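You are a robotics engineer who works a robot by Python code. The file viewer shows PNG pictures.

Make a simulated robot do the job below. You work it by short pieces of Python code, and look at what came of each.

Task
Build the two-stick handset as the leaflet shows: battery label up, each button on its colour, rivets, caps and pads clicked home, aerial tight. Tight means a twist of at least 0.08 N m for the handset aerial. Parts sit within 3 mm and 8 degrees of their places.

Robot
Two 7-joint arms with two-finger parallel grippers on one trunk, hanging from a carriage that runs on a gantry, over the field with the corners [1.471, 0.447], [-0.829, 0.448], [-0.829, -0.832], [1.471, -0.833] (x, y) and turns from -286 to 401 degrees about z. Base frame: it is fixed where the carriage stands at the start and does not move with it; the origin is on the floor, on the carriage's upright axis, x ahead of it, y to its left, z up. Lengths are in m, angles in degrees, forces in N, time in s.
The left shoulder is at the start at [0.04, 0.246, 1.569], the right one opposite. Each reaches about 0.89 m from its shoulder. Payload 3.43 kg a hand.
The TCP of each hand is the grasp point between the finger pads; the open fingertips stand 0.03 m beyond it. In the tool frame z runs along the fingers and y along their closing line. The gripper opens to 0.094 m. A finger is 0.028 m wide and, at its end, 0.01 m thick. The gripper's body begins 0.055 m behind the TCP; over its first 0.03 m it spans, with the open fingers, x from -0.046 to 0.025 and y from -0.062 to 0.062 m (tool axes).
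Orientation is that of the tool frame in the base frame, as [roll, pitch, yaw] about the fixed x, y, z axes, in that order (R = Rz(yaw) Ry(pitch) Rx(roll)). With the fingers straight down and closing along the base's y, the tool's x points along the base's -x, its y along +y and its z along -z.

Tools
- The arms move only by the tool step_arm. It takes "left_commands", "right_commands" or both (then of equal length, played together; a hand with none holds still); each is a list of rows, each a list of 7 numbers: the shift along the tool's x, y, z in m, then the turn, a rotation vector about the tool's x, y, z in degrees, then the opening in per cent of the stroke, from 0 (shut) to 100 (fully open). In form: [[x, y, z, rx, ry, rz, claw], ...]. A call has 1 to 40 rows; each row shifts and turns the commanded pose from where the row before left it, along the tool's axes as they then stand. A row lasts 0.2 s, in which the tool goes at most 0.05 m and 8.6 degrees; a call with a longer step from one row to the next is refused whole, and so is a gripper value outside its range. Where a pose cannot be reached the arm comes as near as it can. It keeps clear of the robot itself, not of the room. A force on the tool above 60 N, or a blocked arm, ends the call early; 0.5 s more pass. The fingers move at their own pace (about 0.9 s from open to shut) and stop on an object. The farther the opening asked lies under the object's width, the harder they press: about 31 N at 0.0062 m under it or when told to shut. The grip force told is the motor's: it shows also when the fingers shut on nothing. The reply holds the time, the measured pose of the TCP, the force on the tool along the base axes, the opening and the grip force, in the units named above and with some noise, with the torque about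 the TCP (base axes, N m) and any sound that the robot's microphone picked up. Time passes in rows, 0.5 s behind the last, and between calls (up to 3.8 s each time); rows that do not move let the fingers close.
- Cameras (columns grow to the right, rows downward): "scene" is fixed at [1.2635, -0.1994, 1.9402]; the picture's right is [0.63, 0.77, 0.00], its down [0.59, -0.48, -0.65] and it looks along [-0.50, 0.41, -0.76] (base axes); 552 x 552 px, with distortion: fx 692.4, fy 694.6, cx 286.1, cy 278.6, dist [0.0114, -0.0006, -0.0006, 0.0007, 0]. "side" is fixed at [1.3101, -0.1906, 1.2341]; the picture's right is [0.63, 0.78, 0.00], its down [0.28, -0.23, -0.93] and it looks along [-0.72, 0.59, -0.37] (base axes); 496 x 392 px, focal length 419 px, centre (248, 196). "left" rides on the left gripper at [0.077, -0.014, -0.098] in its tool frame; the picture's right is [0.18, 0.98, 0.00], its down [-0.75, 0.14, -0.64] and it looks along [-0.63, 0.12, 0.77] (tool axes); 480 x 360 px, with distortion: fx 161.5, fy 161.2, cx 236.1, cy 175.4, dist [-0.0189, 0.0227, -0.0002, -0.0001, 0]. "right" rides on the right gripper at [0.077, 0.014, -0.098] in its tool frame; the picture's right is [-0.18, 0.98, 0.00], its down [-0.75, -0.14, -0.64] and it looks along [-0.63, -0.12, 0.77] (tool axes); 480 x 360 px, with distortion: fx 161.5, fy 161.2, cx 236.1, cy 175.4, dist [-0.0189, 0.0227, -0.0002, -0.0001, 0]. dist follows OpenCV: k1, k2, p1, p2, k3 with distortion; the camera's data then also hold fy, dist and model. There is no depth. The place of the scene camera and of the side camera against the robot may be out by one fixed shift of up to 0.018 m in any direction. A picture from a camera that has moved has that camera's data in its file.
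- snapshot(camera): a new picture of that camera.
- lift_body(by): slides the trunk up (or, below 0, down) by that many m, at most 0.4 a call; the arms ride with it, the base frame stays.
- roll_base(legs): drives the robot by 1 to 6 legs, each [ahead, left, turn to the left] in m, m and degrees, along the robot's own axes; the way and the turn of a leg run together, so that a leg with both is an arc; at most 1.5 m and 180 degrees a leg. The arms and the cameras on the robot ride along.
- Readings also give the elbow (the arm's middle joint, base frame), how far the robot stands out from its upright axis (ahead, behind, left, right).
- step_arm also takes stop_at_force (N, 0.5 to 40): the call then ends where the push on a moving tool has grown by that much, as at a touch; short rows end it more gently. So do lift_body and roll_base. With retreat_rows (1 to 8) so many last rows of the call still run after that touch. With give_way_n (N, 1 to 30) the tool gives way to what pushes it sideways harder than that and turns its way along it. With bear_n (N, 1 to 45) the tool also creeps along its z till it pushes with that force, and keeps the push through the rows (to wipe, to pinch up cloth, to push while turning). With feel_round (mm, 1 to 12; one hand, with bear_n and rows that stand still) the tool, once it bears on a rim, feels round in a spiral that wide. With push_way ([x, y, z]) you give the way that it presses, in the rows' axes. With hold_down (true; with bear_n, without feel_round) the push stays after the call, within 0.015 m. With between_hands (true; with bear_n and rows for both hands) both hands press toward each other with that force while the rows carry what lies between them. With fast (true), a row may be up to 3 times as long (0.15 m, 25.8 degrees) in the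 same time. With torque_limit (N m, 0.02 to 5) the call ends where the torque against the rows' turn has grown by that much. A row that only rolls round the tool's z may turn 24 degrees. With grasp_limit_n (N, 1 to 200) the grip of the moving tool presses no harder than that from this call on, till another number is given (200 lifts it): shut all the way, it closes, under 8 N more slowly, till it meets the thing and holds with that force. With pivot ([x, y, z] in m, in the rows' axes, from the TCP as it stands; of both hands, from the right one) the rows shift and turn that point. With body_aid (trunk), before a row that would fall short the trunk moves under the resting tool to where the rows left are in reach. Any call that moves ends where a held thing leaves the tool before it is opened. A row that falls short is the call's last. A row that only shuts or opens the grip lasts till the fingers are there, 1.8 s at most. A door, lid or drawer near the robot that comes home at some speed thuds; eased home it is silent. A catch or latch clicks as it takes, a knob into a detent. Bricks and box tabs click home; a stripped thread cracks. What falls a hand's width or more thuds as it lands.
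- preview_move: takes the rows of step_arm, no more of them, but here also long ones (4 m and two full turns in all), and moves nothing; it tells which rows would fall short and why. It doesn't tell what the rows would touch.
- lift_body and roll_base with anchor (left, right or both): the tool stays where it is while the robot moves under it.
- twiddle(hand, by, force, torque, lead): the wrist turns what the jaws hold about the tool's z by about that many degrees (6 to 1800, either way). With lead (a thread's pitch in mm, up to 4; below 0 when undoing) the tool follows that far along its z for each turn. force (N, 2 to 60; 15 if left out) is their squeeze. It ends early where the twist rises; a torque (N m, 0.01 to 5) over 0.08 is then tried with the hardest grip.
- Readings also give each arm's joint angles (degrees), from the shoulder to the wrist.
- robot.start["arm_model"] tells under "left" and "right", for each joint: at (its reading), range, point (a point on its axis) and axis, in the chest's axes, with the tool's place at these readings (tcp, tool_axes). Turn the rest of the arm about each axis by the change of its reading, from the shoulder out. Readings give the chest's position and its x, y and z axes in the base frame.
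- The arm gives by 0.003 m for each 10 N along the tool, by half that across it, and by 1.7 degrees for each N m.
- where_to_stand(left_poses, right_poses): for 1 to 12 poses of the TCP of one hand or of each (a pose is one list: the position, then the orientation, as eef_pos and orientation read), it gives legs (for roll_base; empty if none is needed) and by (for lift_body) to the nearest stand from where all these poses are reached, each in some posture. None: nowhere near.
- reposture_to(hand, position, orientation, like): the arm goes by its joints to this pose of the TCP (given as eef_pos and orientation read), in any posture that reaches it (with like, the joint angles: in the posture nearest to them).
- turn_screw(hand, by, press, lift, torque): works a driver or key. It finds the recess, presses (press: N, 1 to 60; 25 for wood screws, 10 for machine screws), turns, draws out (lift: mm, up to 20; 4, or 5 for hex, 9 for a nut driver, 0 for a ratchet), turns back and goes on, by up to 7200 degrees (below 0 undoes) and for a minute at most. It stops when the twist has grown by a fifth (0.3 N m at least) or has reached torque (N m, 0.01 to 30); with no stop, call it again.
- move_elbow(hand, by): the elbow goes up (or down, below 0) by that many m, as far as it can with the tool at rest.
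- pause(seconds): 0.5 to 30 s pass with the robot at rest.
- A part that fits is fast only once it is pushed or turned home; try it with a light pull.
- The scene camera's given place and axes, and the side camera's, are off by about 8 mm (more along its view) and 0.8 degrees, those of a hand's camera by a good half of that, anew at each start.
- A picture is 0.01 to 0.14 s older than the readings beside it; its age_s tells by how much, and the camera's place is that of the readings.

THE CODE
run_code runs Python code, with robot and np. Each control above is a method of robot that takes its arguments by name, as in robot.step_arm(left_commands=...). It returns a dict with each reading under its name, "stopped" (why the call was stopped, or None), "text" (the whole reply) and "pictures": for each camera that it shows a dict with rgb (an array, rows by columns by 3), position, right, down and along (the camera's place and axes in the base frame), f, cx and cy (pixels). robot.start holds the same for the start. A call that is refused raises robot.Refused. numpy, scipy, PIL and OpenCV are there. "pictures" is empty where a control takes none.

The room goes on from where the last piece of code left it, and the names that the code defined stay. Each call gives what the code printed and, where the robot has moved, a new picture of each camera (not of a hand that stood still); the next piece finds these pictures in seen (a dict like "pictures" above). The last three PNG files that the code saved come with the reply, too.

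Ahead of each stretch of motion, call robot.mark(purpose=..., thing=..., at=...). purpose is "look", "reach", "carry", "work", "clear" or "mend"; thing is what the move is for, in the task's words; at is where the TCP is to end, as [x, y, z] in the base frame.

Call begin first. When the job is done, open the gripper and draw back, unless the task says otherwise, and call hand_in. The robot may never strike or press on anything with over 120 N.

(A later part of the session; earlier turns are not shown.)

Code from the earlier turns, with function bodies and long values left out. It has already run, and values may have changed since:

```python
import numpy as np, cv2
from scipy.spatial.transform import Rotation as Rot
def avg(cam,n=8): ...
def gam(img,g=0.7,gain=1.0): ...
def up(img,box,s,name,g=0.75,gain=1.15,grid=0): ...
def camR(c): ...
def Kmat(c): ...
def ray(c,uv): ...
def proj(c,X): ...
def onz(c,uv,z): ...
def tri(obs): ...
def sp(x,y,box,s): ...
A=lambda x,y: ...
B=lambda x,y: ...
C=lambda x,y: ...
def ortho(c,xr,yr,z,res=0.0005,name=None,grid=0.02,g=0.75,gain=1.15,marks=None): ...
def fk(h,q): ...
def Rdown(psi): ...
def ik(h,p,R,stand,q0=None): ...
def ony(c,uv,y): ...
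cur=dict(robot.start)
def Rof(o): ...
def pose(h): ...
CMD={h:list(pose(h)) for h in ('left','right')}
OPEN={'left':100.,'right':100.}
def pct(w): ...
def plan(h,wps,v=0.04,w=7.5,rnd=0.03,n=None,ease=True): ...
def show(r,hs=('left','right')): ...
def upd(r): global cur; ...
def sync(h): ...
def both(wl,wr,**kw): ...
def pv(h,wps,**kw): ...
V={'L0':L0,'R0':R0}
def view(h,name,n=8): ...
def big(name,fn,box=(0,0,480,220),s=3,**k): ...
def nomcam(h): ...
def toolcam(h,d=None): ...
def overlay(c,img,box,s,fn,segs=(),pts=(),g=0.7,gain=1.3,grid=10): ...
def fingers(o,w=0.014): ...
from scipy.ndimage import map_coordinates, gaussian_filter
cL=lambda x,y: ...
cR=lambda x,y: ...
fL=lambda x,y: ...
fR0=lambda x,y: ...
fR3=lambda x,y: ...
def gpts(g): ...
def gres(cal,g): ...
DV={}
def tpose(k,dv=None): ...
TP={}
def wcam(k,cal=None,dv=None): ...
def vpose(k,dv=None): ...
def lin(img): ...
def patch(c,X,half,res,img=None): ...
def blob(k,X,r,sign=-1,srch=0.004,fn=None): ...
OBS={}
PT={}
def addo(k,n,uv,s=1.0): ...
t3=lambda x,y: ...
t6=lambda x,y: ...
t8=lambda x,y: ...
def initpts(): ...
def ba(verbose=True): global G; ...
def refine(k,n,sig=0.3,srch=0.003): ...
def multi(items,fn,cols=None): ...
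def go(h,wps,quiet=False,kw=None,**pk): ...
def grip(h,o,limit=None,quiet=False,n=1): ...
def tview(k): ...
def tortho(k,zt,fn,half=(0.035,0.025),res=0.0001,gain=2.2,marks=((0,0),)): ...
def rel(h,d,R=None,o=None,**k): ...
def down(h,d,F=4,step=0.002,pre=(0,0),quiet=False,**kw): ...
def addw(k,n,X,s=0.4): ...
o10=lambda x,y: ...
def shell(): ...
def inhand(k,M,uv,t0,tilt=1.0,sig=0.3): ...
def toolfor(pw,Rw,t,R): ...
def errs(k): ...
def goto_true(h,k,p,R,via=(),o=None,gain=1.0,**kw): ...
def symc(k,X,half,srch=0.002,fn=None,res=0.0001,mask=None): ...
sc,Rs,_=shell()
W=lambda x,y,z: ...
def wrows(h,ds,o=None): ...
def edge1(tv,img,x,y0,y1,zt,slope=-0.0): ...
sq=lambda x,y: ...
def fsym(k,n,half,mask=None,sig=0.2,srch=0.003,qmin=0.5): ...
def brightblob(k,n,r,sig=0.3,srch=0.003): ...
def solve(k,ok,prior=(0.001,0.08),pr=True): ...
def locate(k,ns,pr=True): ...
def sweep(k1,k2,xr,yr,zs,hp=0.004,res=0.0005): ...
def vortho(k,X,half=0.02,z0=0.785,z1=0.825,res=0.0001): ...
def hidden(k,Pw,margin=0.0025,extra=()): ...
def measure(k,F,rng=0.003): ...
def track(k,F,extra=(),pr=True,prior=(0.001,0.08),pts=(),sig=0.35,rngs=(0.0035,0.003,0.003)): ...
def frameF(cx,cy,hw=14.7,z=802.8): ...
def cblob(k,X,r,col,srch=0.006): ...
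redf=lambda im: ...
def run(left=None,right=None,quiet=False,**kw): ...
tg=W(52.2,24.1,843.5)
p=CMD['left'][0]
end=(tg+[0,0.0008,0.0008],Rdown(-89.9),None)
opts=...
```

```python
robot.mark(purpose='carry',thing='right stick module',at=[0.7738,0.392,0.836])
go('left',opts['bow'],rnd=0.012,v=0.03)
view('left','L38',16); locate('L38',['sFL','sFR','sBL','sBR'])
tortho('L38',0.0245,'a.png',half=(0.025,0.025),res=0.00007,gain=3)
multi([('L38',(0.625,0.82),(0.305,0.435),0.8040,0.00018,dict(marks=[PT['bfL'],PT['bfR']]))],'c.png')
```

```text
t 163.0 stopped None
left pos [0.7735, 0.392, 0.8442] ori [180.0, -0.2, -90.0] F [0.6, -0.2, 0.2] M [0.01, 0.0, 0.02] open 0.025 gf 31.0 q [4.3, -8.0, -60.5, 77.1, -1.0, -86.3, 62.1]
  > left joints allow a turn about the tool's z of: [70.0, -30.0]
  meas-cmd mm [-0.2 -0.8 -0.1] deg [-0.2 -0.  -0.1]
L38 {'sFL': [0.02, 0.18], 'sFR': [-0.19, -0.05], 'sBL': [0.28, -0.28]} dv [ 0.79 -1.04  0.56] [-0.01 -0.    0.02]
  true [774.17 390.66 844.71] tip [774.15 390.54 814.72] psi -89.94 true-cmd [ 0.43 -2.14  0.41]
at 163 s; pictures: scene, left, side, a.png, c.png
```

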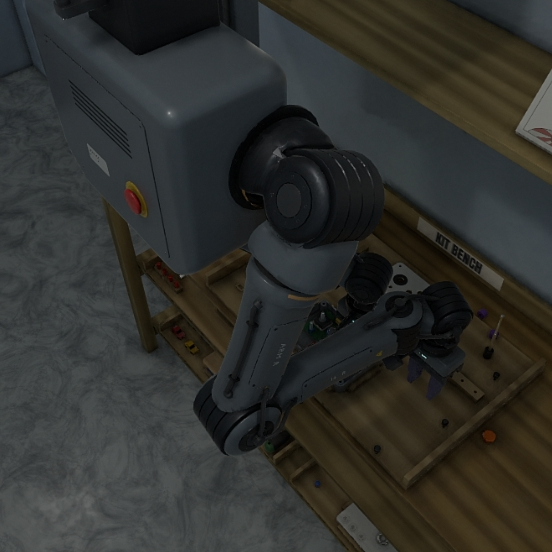

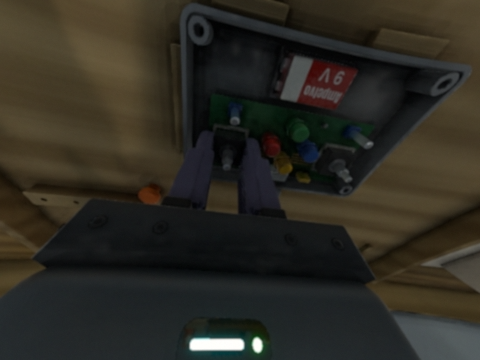

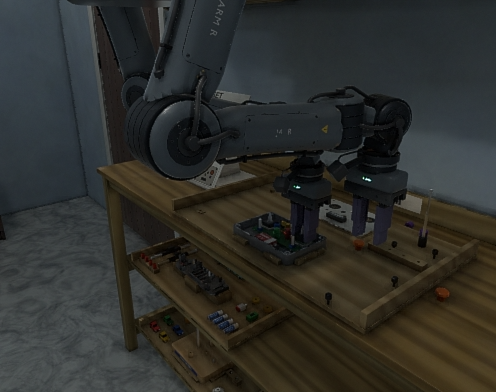

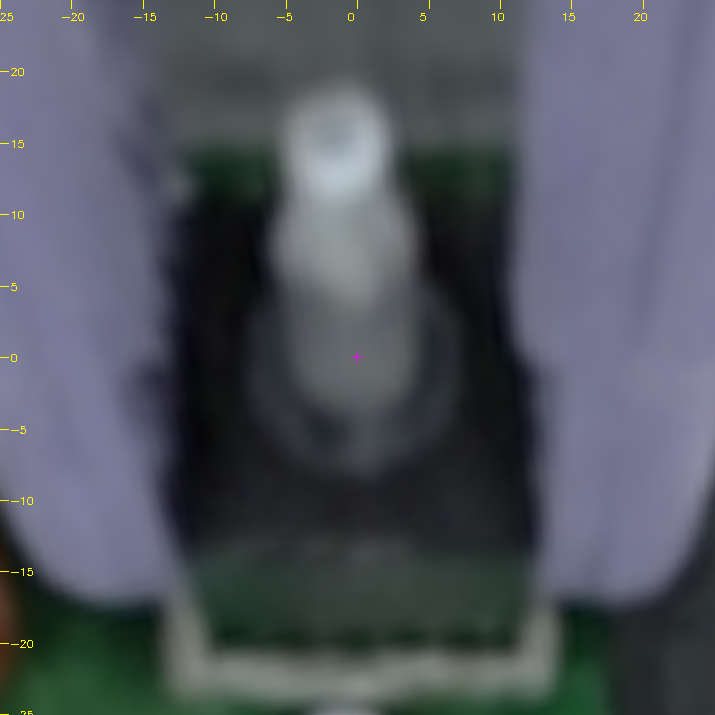

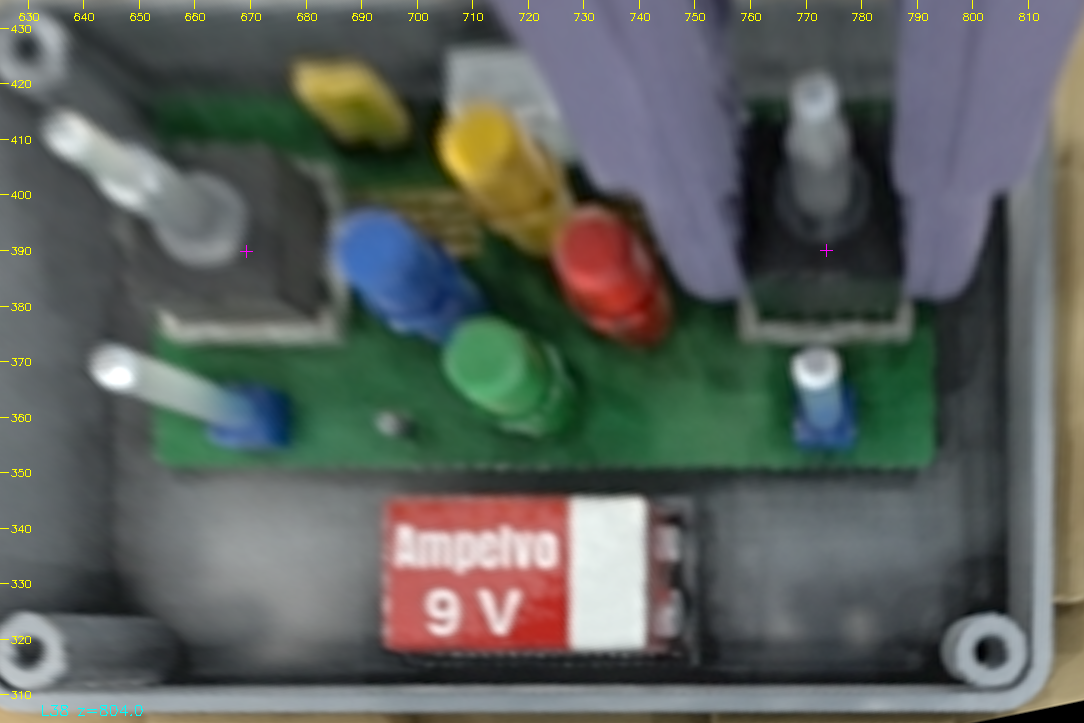

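```python
run(left=wrows('left',[(-0.0004,0.0015,-0.002),(0,0,-0.0015)]+[(0,0,-0.0015)]*7),stop_at_force=5)
view('left','L39',16); p,R=locate('L39',['sFL','sFR','sBL']); print('bottom z',p[2]-0.035)
tortho('L39',0.0245,'a.png',half=(0.025,0.025),res=0.00007,gain=3)
```

```text
t 165.1 stopped stopped in row 8 (left hand): the force on the tool changed by as much as was asked; the commanded pose now lies on the row's line, as far along as the tool got
left pos [0.773, 0.3931, 0.835] ori [180.0, -0.3, -90.0] F [0.3, -0.2, -0.1] M [-0.02, -0.01, -0.01] open 0.025 gf 31.0 q [4.5, -8.3, -60.3, 75.3, -1.0, -84.8, 61.8]
  > left joints allow a turn about the tool's z of: [80.0, -10.0]
  > stopped in row 8 (left hand): the force on the tool changed by as much as was asked; the commanded pose now lies on the row's line, as far along as the tool got
  meas-cmd mm [0. 0. 0.] deg [-0.3 -0.  -0.1]
L39 {'sFL': [0.04, 0.11], 'sFR': [-0.16, 0.0], 'sBL': [0.16, -0.31]} dv [ 0.83 -1.04  0.33] [-0.01 -0.    0.03]
  true [774.01 392.34 835.89] tip [773.97 392.17 805.89] psi -89.91 true-cmd [ 1.01 -0.76  0.89]
bottom z 0.8008859852271171
at 165 s; pictures: scene, left, side, a.png
```

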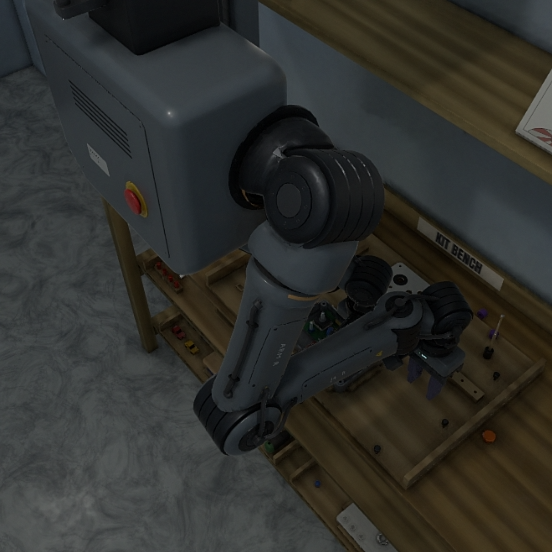

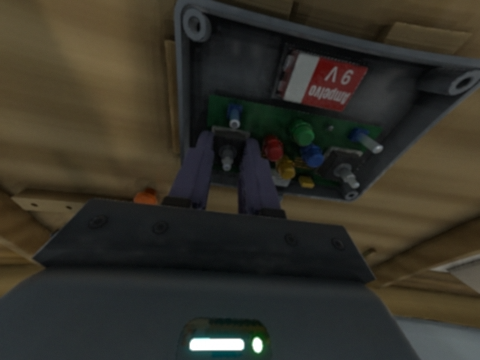

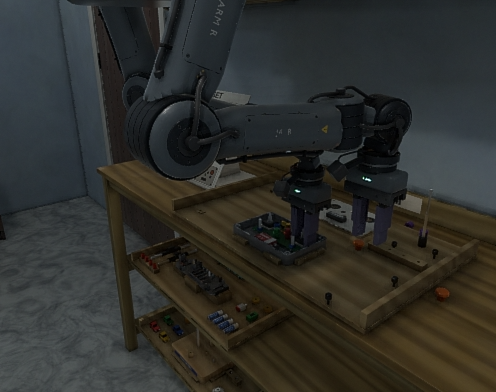

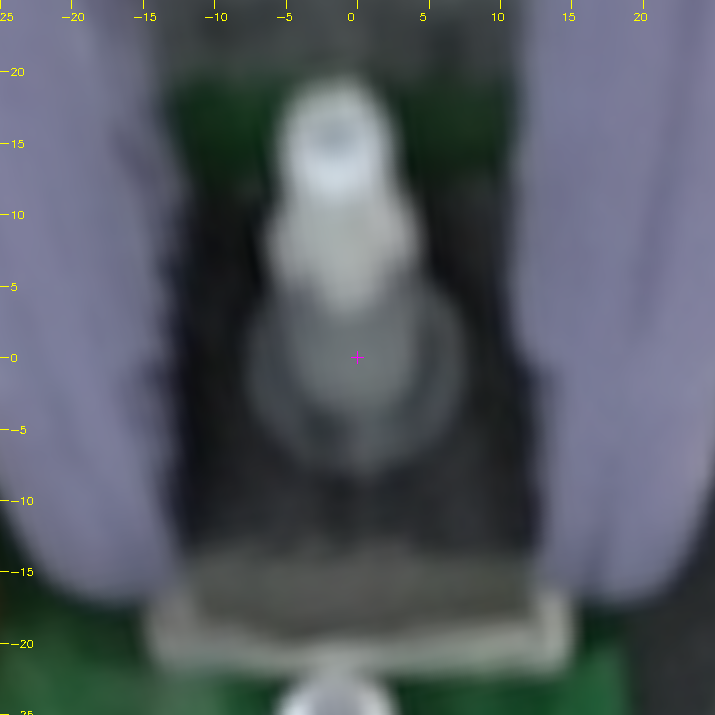

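```python
multi([(k,(0.645,0.84),(0.505,0.64),0.8013,0.0003,dict(marks=[PT[n] for n in('lFL','lFR','lBL','lBR','lsL','lsR')])) for k in('R20','R19','L30','R23')],'a.png',2)
multi([(k,(0.705,0.78),(0.525,0.565),z,0.00017) for z in(0.8013,0.8113) for k in('R23','L30','S0')],'b.png',3)
print(cur['right_eef_pos'],CMD['right'][0])
```

```text
[0.9258, 0.3992, 0.9012] [0.925 0.4   0.9  ]
at 165 s; pictures: a.png, b.png
```

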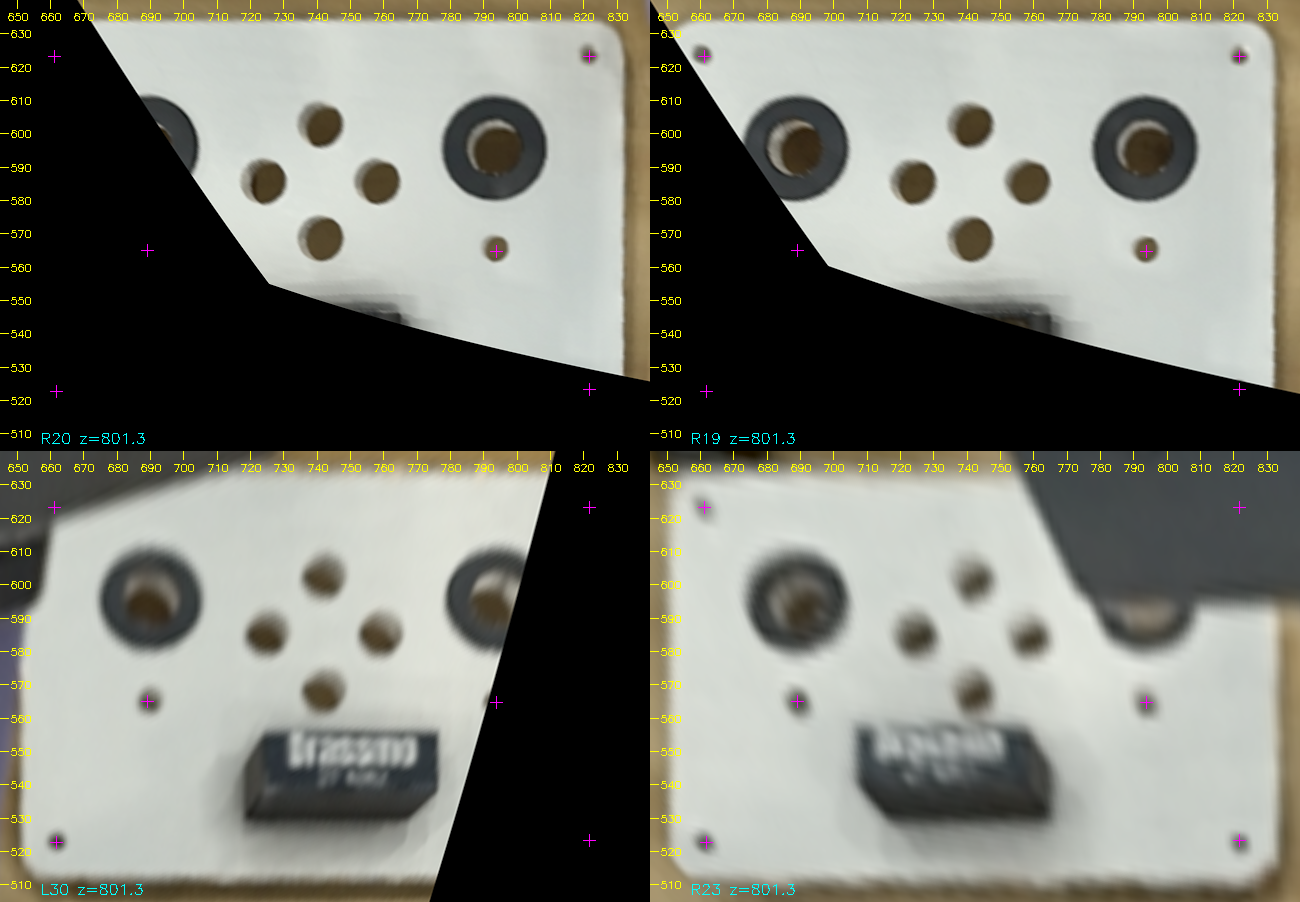

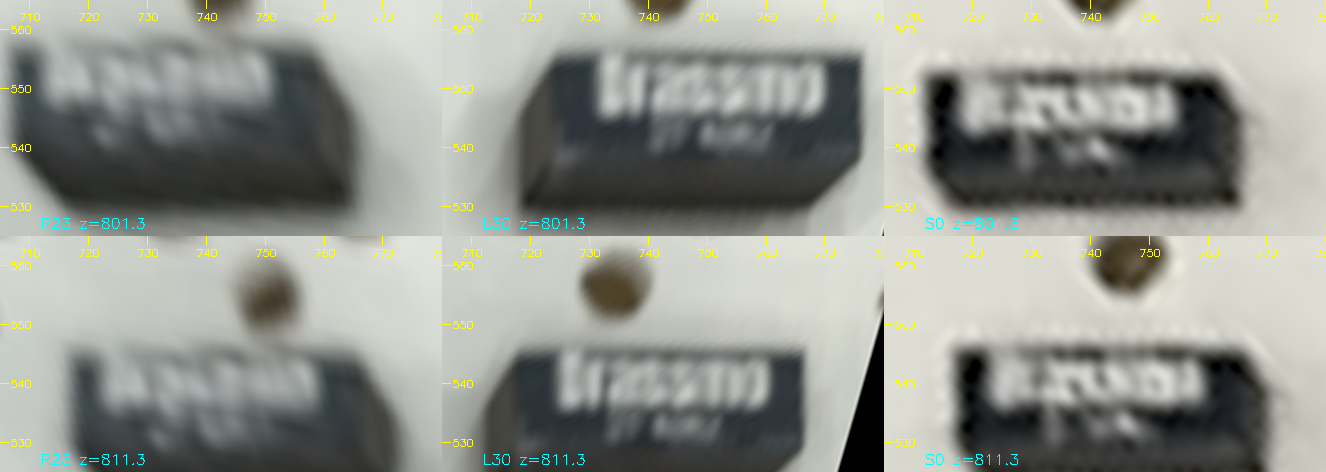

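```python
robot.mark(purpose='clear',thing='right stick module',at=[0.774,0.392,0.885])
grip('left',pct(0.029),quiet=True)
robot.mark(purpose='reach',thing='lid',at=[0.7416,0.541,0.858])
p=CMD['left'][0]
rl,rr=both([((p[0],p[1],0.88),None,None),((0.70,0.385,0.885),None,None),((0.485,0.37,0.89),Rdown(-90),None)],[((0.90,0.46,0.90),None,pct(0.05)),((0.755,0.538,0.885),Rdown(-90),pct(0.062)),((0.7412,0.5412,0.857),Rdown(-90),None)],rnd=0.012,v=0.035)
t=robot.preview_move(left_commands=rl,right_commands=rr)['text']; print(t)
if t.startswith('every'):
    run(rl,rr); view('right','R24',16); view('left','L40',16)
    locate('R24',['lFL','lFR','lBL','lBR','lsL','lsR'])
    big('R24','a.png',gain=1.8); big('L40','c.png',gain=1.8)
    multi([('R24',(0.645,0.84),(0.505,0.64),0.8013,0.00018,dict(marks=[PT[n] for n in('lFL','lFR','lBL','lBR','lsL','lsR')]))],'b.png')
```

```text
every row is in reach
t 168.4 stopped None
left pos [0.4841, 0.3697, 0.8904] ori [-179.9, -0.3, -90.0] F [0.0, 0.3, 0.4] M [0.02, 0.01, 0.01] open 0.029 gf 0.1 q [-28.4, 12.3, -21.9, 120.7, -5.4, -90.1, 30.5]
right pos [0.7412, 0.5402, 0.8568] ori [-179.8, -0.1, -90.0] F [0.5, 0.0, 0.9] M [0.02, 0.04, -0.01] open 0.062 gf 0.1 q [-0.1, 0.1, -24.7, 89.8, 19.5, -89.6, 5.0]
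  > left joints allow a turn about the tool's z of: [250.0, -190.0]
  > right joints allow a turn about the tool's z of: [120.0, -270.0]
  meas-cmd mm [-0.9 -0.3  0.4] deg [-0.3 -0.1  0. ]
  meas-cmd mm [ 0.  -1.  -0.2] deg [-0.1 -0.2  0. ]
R24 {'lFL': [-0.06, -0.32], 'lFR': [0.29, -0.09], 'lBL': [0.22, 0.14], 'lsL': [-0.9, 1.04]} dv [ 0.24  0.75 -0.16] [0.02 0.01 0.  ]
  true [741.54 541.34 857.63] tip [741.64 541.32 827.63] psi -90.09 true-cmd [0.34 0.14 0.63]
at 168 s; pictures: scene, right, left, side, a.png, c.png, b.png
```

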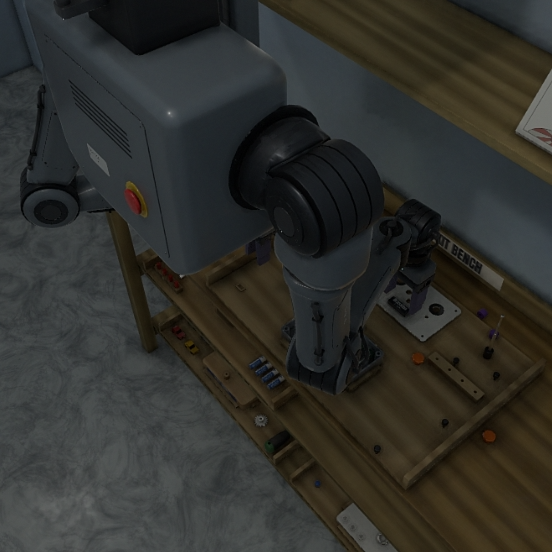

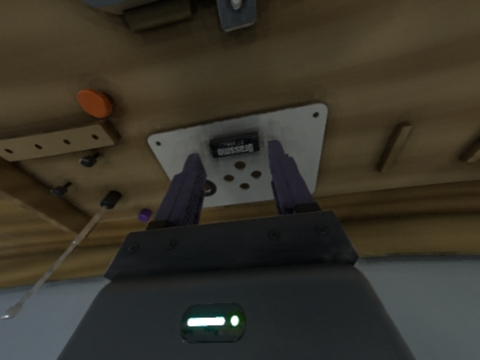

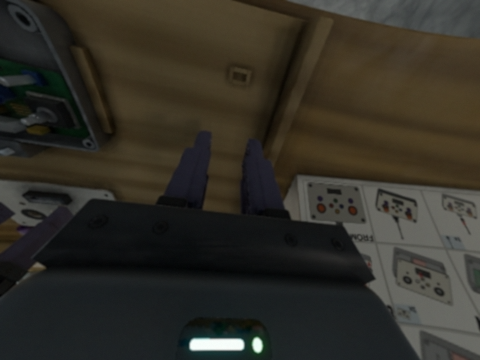

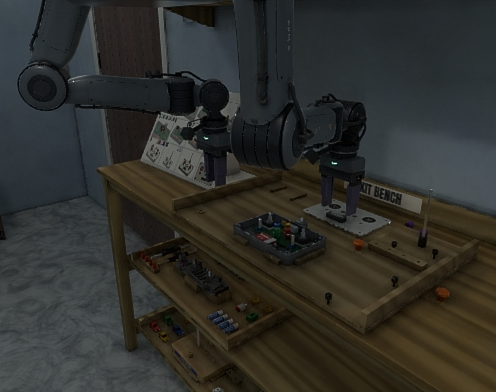

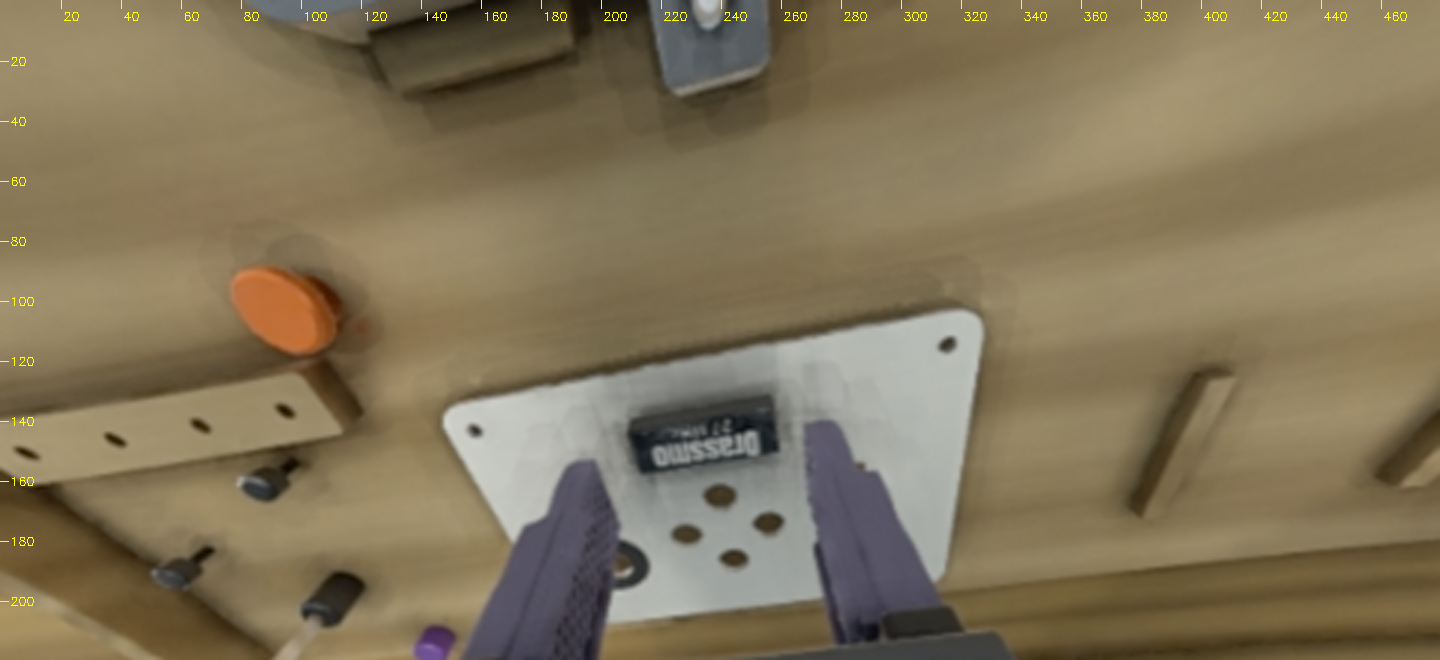

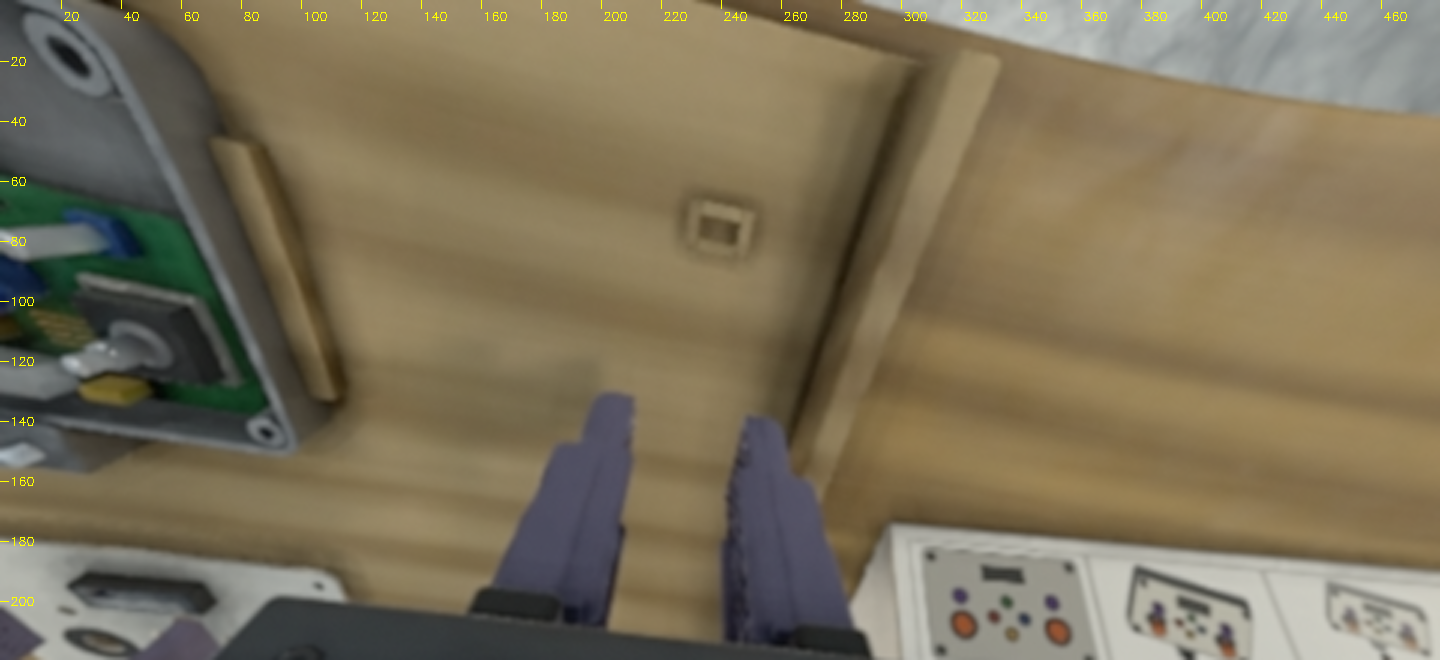

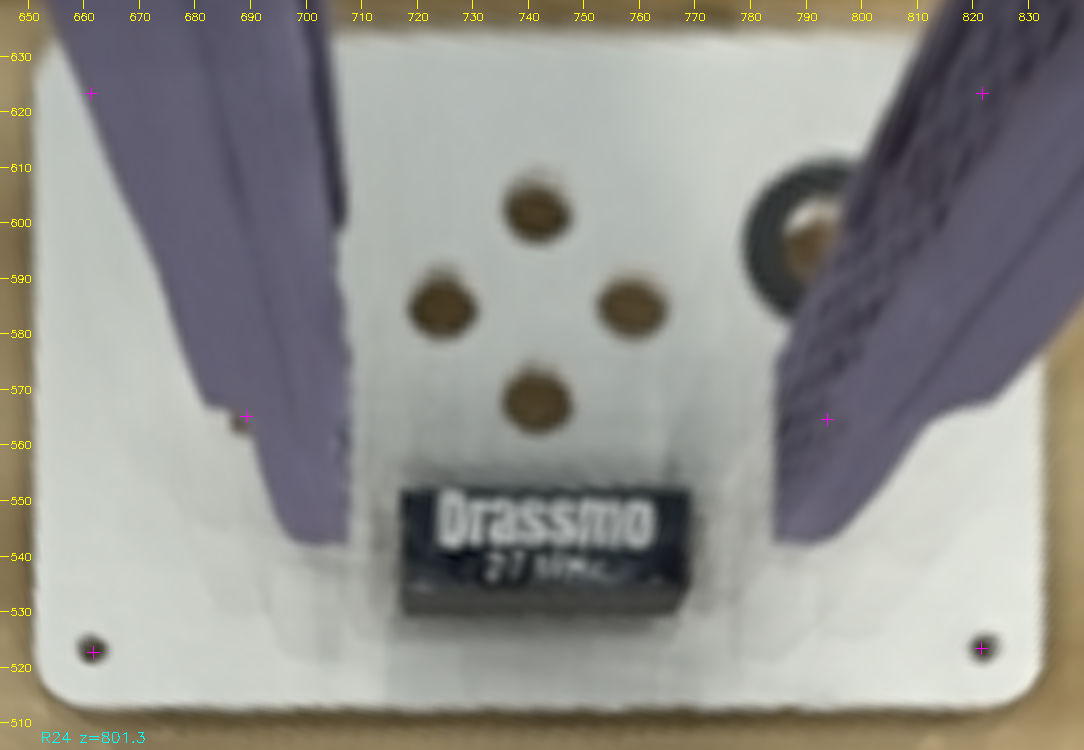

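```python
rel('right',(0,0,-0.0238),Rof([179.8,0.1,-89.9]),pct(0.058),v=0.012)
grip('right',0,200)
view('right','R25',16); locate('R25',['lFL','lFR'])
robot.mark(purpose='carry',thing='lid',at=[0.7216,0.336,0.849])
p=CMD['right'][0]
go('right',[((p[0],p[1],0.895),None,None),((0.7218,0.345,0.895),None,None),((0.7218,0.3365,0.882),None,None)],rnd=0.015,v=0.03)
view('right','R26',16)
big('R26','a.png',gain=1.5)
tortho('R26',0.032,'b.png',half=(0.105,0.075),res=0.00018,gain=1.4)
```

```text
t 169.7 stopped None
right pos [0.7401, 0.5412, 0.8335] ori [-179.8, 0.1, -90.1] F [-0.5, 0.0, 0.0] M [0.0, -0.01, 0.02] open 0.0579 gf 0.1 q [-0.2, -1.3, -23.4, 85.6, 18.8, -85.7, 4.5]
  > right joints allow a turn about the tool's z of: [80.0, -340.0]
  meas-cmd mm [-1.1 -0.   0.3] deg [ 0.  -0.4 -0.2]
t 170.6 stopped None
right pos [0.7401, 0.5411, 0.8335] ori [-179.8, 0.1, -90.1] F [0.5, 0.0, 0.4] M [-0.02, -0.06, 0.0] open 0.049 gf 31.0 q [-0.2, -1.2, -23.4, 85.6, 18.8, -85.7, 4.5]
  > right joints allow a turn about the tool's z of: [80.0, -340.0]
  meas-cmd mm [-1.1 -0.1  0.3] deg [ 0.  -0.4 -0.2]
R25 {'lFL': [-0.17, -0.4], 'lFR': [0.04, 0.42]} dv [ 1.3  -0.18 -0.43] [ 0.   -0.03  0.04]
  true [740.89 540.59 833.97] tip [740.98 540.62 803.97] psi -90.06 true-cmd [-0.31 -0.61  0.77]
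t 173.2 stopped None
right pos [0.7214, 0.3362, 0.883] ori [-179.9, 0.1, -90.1] F [0.2, -0.4, -0.1] M [-0.04, -0.02, 0.01] open 0.049 gf 30.6 q [-17.7, 22.5, -50.1, 118.0, 26.3, -89.7, 27.2]
  > right joints allow a turn about the tool's z of: [180.0, -270.0]
  meas-cmd mm [-0.4 -0.3  1. ] deg [ 0.  -0.3 -0.2]
at 173 s; pictures: scene, right, side, a.png, b.png
```

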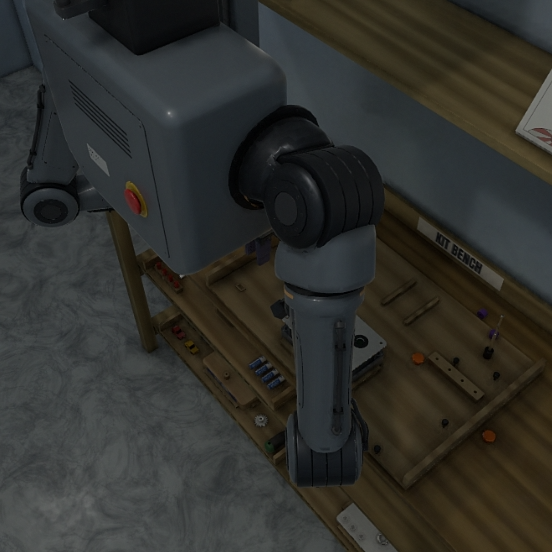

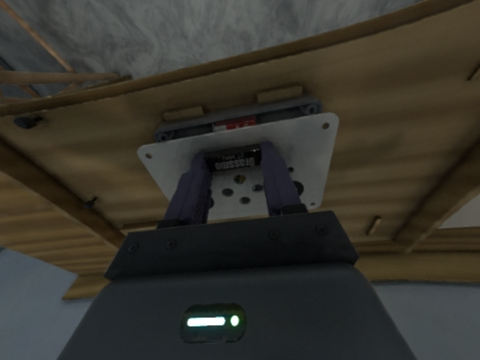

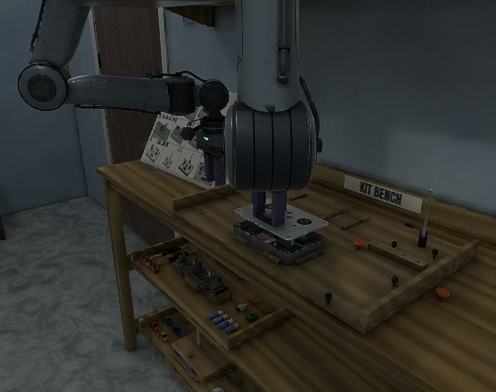

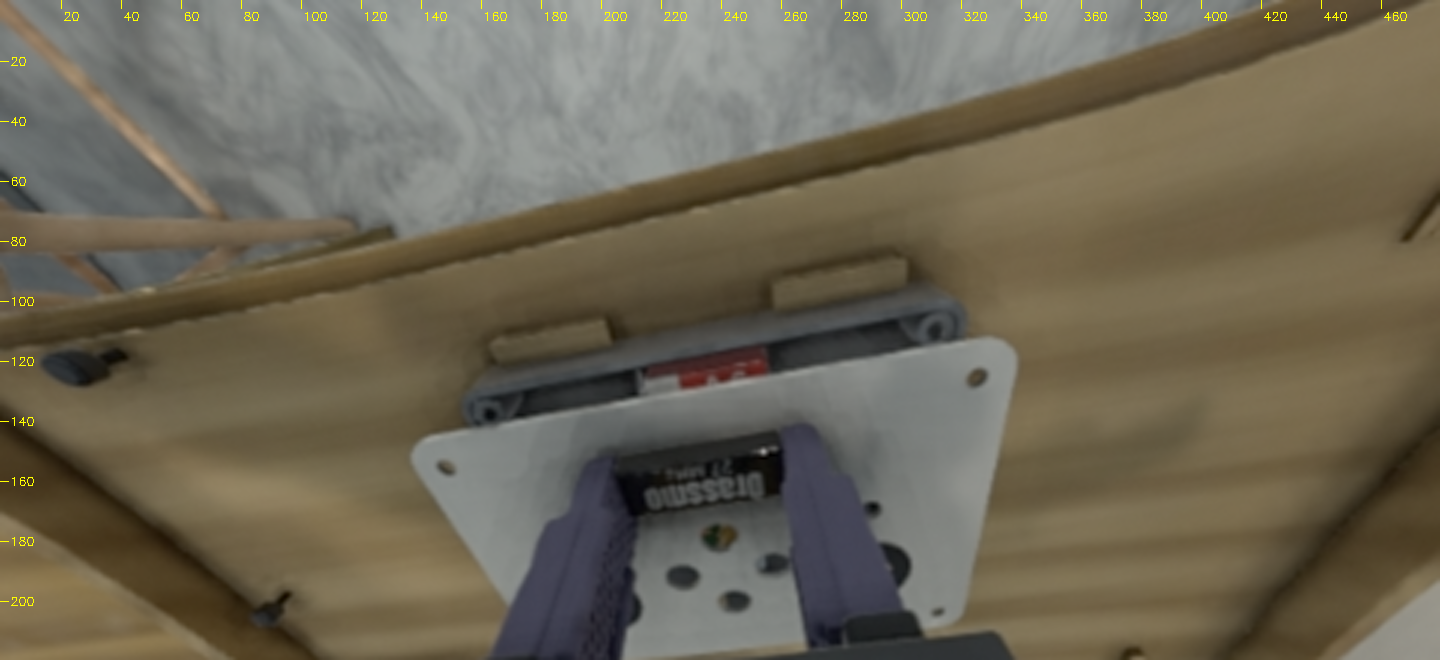

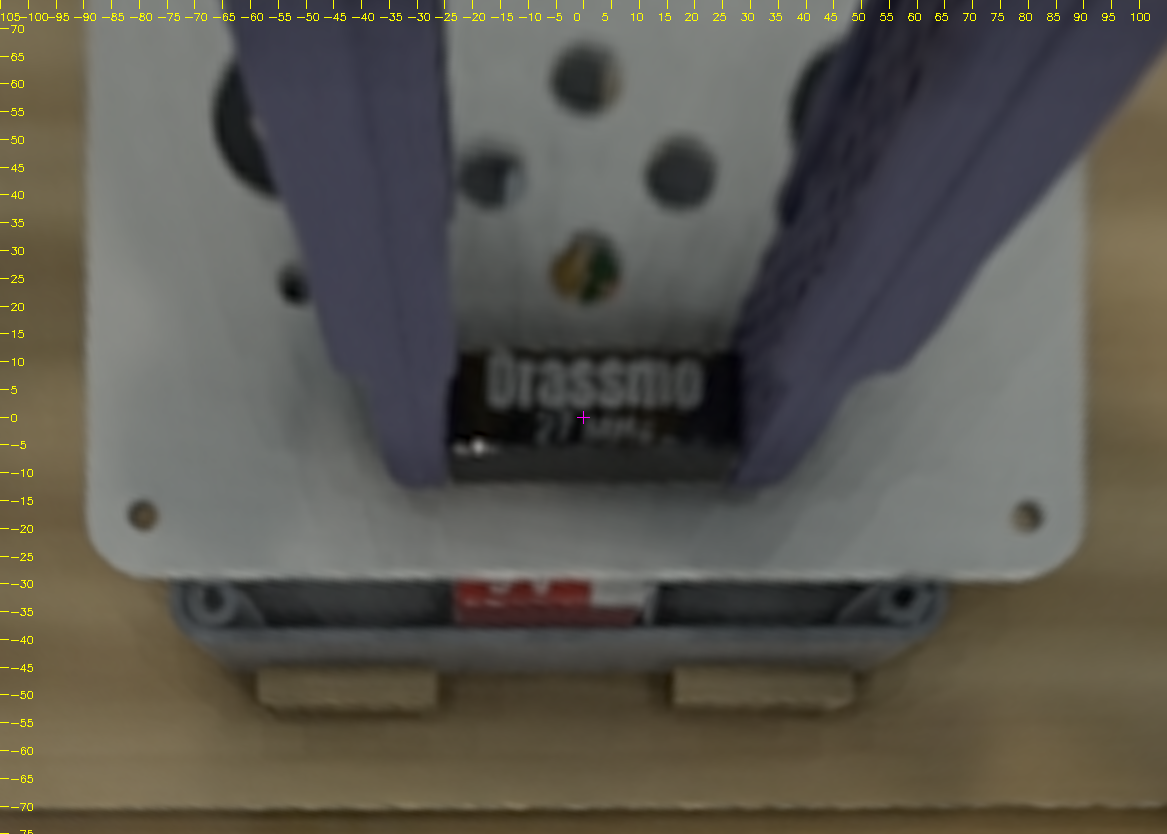

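```python
def tblob(k,xy,zt,r,sign=-1,srch=0.003):
    c=tview(k); res=0.0002; X=np.array([xy[0]/1000,xy[1]/1000,-zt])
    p,t=patch(c,X,srch+4*r,res,lin(c['rgb']).mean(2))
    d=sign*(gaussian_filter(p,0.6*r/res)-gaussian_filter(p,1.0*r/res)); m=(t[None,:]**2+t[:,None]**2)<srch**2
    i,j=np.unravel_index(np.where(m,d,-9).argmax(),d.shape)
    dj=0.5*(d[i,j-1]-d[i,j+1])/(d[i,j-1]-2*d[i,j]+d[i,j+1]); di=0.5*(d[i-1,j]-d[i+1,j])/(d[i-1,j]-2*d[i,j]+d[i+1,j])
    return np.array([X[0]+t[j]+dj*res,X[1]-t[i]-di*res,X[2]])
for k in('R25','R26'):
    Y=[tblob(k,xy,0.0326,0.0028) for xy in[(-79.7,-17.5),(80.3,-17.5),(-79.7,82.5)]]; print(k,np.round(np.array(Y)*1000,2)[:,:2].tolist())
    tl,Rl=inhand(k,[(-0.08,-0.05,0),(0.08,-0.05,0),(-0.08,0.05,0)],proj(tview(k),Y),[0,0.032,-0.0326])
p,R=locate('R26',['sFL','sFR'])
print('lid centre - shell centre',np.round((p+R@tl-sc)*1000,2),np.round(np.degrees(Rot.from_matrix(R@Rl@Rs.T).as_rotvec()),2))
for k in('L38','L39','R21','R22'):
    print(k,[np.round((blob(k,PT[n],0.003,+1,fn=lambda im:np.sqrt(im.mean(2)))[1]-PT[n])*1000,2)[:2].tolist() for n in('bsL','bsR')])
locate('L40',['sFL','sBL']); view('left','L41',20); DV['L41']=DV['L40']; TP['L41']=TP['L40']
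up(V['L41']['rgb'],(0,0,140,190),6,'c.png',gain=2)
```

```text
R25 [[-79.58, -17.47], [80.28, -17.75], [-79.8, 82.82]]
inhand [  0.52  32.39 -32.58] [0.03 0.26 0.06] res [ 0.03 -0.04  0.02  0.03 -0.06  0.03]
R26 [[-79.82, -17.43], [80.7, -17.44], [-79.75, 82.87]]
inhand [  0.38  32.36 -32.19] [ 0.01 -0.05 -0.03] res [-0.01  0.01 -0.   -0.01  0.01 -0.01]
R26 {'sFL': [-0.07, -0.05], 'sFR': [-0.09, -0.11]} dv [ 0.94 -2.15 -0.38] [-0.01 -0.01 -0.  ]
  true [722.31 333.49 882.84] tip [722.35 333.49 852.84] psi -90.15 true-cmd [ 0.51 -3.01  0.84]
lid centre - shell centre [ 1.23 -1.95 36.51] [ 0.01 -0.13 -0.29]
L38 [[-0.31, -0.11], [-0.66, -0.85]]
L39 [[-0.44, 0.03], [-0.2, -0.88]]
R21 [[0.04, -0.11], [-0.67, 0.01]]
R22 [[-0.26, -0.78], [-0.26, -0.35]]
L40 {'sFL': [-0.22, 0.0], 'sBL': [0.59, -0.03]} dv [ 0.26 -1.51  0.58] [-0.03 -0.01  0.01]
  true [484.68 368.25 891.28] tip [484.72 368.1  861.28] psi -90.0 true-cmd [-0.32 -1.75  1.28]
at 173 s; pictures: c.png
```

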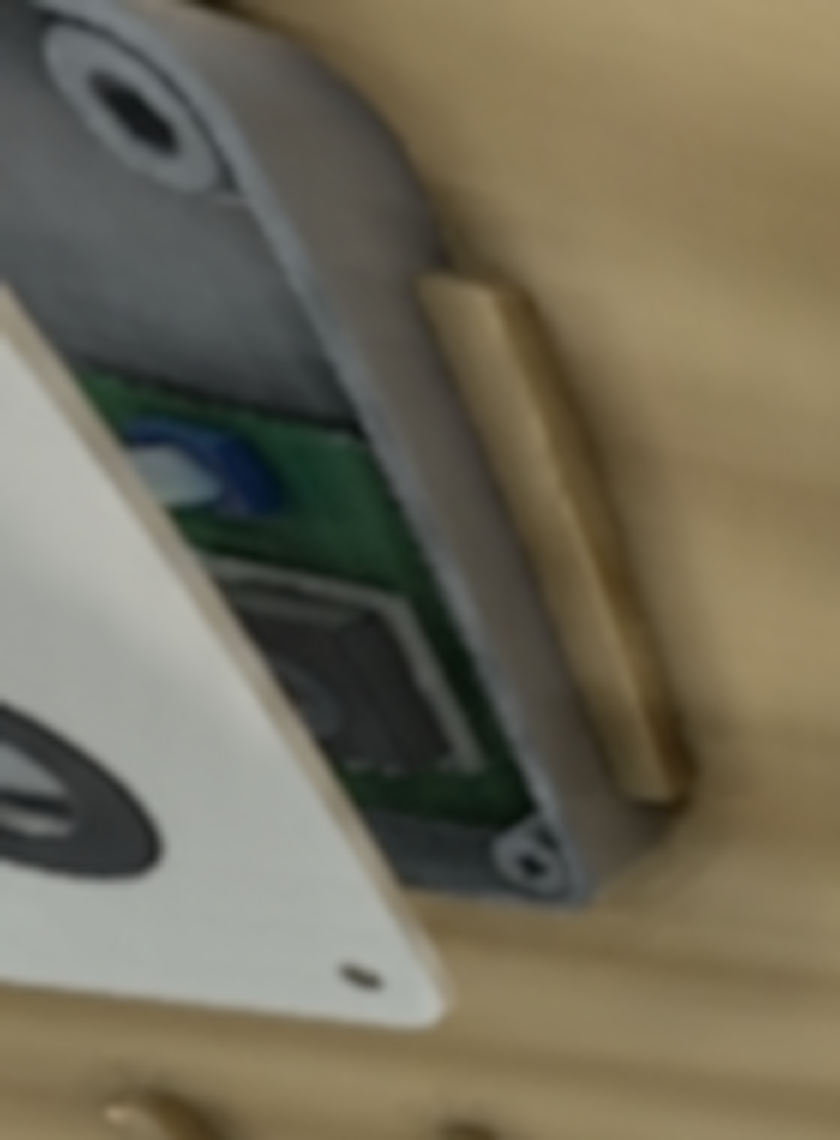

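```python
def reg(kref,k,X,half,srch=0.004,res=0.0002):
    a,_=patch(wcam(kref),X,half,res); b,_=patch(wcam(k),X,half+srch,res)
    hp=lambda x:(lambda g:(g-gaussian_filter(g,20)).astype(np.float32))(np.log(np.clip(x.mean(2),0,None)+4))
    m=cv2.matchTemplate(hp(b),hp(a),cv2.TM_CCOEFF_NORMED); i,j=np.unravel_index(m.argmax(),m.shape)
    if min(i,j)==0 or i==m.shape[0]-1 or j==m.shape[1]-1: return None,0
    dj=0.5*(m[i,j-1]-m[i,j+1])/(m[i,j-1]-2*m[i,j]+m[i,j+1]); di=0.5*(m[i-1,j]-m[i+1,j])/(m[i-1,j]-2*m[i,j]+m[i+1,j]); c0=(m.shape[0]-1)/2
    return np.array([X[0]+(j+dj-c0)*res,X[1]-(i+di-c0)*res,X[2]]),float(m[i,j])
def relloc(kref,k,items,pr=True):
    DV[k]=np.zeros(6); ok=[]
    for n,(X,half) in items.items():
        PT[n]=np.array(X); Y,q=reg(kref,k,PT[n],half)
        if q>0.6: addw(k,n,Y,0.25); ok.append(n)
    p,R=solve(k,ok,pr=pr)
    for n in ok: OBS.pop((k,n))
    return p,R
multi([(k,(0.635,0.81),(0.285,0.315),z,0.00016) for z in(0.7965,0.7995) for k in('R26','R11')],'b.png',1)
rel('right',(-0.0011,0.0019,-0.0176),Rot.from_euler('z',0.29,degrees=True).as_matrix()@CMD['right'][1],v=0.008)
view('right','R27',16)
tortho('R27',0.032,'a.png',half=(0.105,0.075),res=0.00018,gain=1.4)
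```

```text
t 174.2 stopped None
right pos [0.7208, 0.3383, 0.8651] ori [180.0, 0.0, -89.7] F [-0.4, -0.4, -1.0] M [0.01, 0.01, 0.02] open 0.049 gf 30.9 q [-19.3, 20.2, -47.6, 114.8, 25.5, -86.7, 24.7]
  > right joints allow a turn about the tool's z of: [190.0, -280.0]
  meas-cmd mm [ 0.1 -0.1  0.7] deg [-0.1  -0.2  -0.09]
at 174 s; pictures: scene, right, side, b.png, a.png
```

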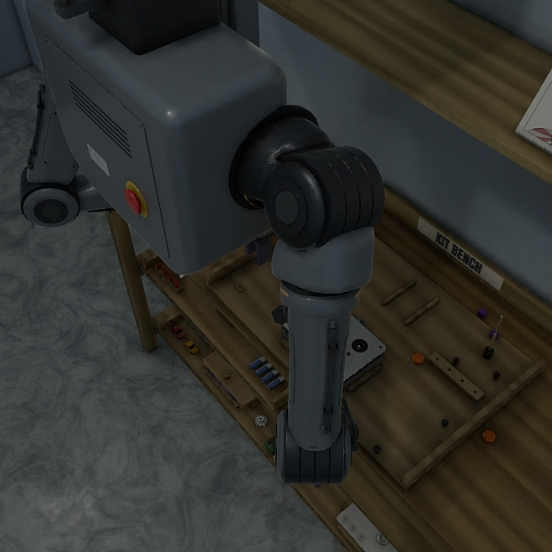

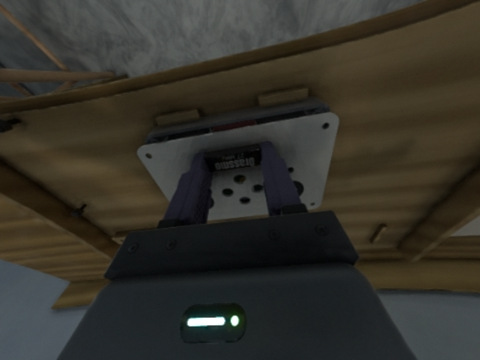

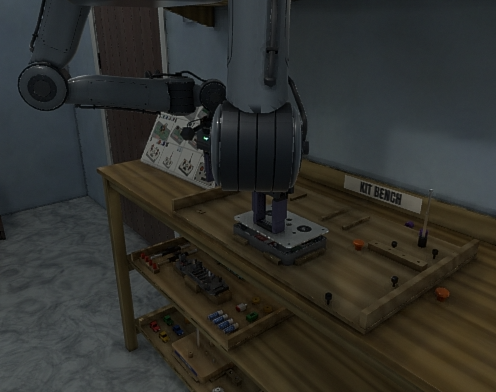

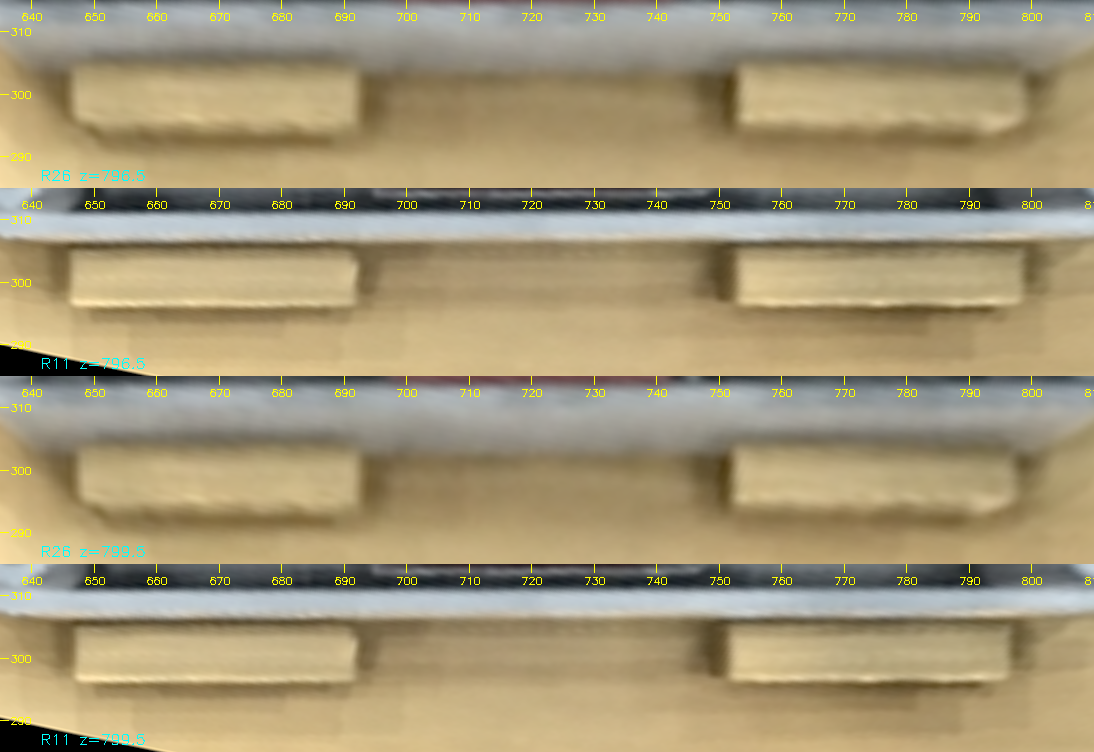

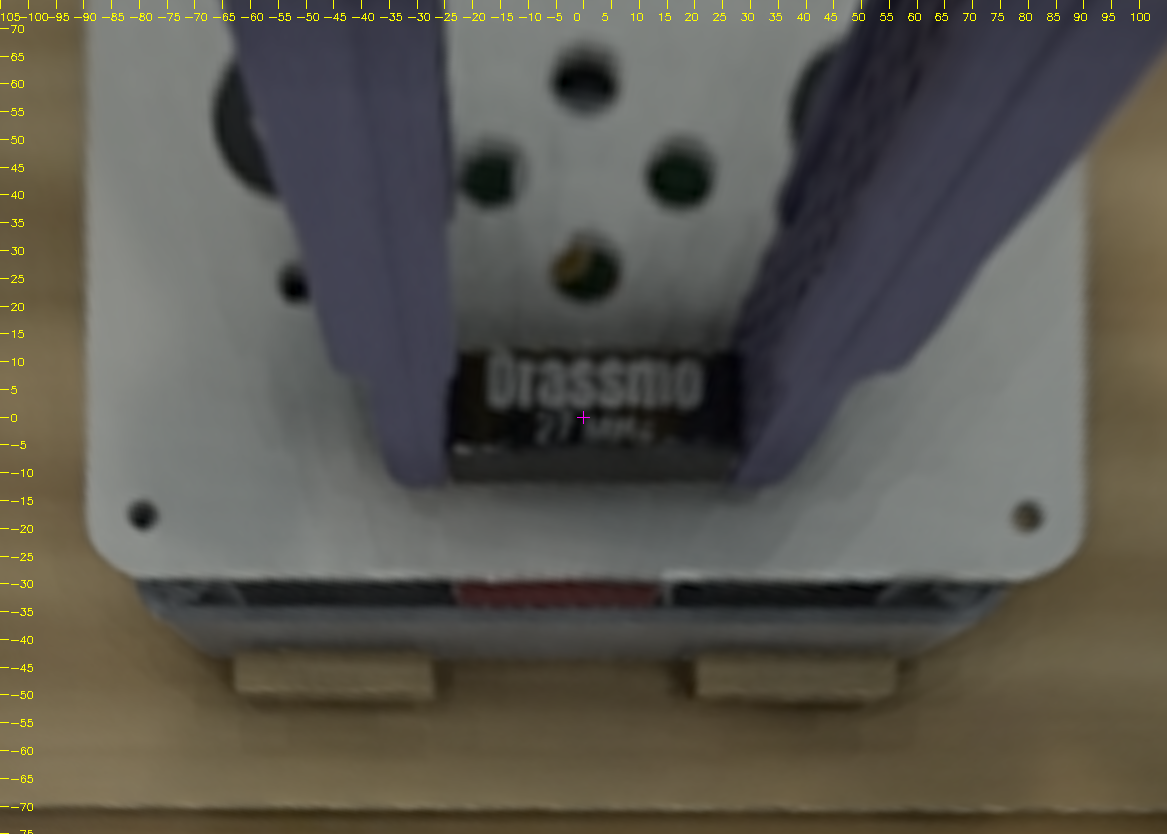

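```python
print(tl,Rl,sc)
print(CMD,OPEN)
big('R27','a.png')
```

```text
[-0.03236141 -0.00037568  0.03218863] [[ 5.63685606e-04 -9.99999834e-01  1.15187326e-04]
 [-9.99999530e-01 -5.63594547e-04  7.89038818e-04]
 [-7.88973769e-04 -1.15632042e-04 -9.99999682e-01]] [0.72158912 0.36780183 0.81414569]
{'left': [array([0.485, 0.37 , 0.89 ]), array([[ 5.62586945e-17, -1.00000000e+00, -1.22335946e-16],
       [-1.00000000e+00, -5.49932614e-17, -2.67369613e-19],
       [-1.29200361e-19,  1.22197535e-16, -1.00000000e+00]])], 'right': [array([0.7207, 0.3384, 0.8644]), array([[ 0.00680672, -0.9999707 , -0.00350245],
       [-0.99997531, -0.00681278,  0.00172152],
       [-0.00174533,  0.00349065, -0.99999238]])]} {'left': 30.851063829787233, 'right': 0.0}
at 174 s; pictures: a.png
```

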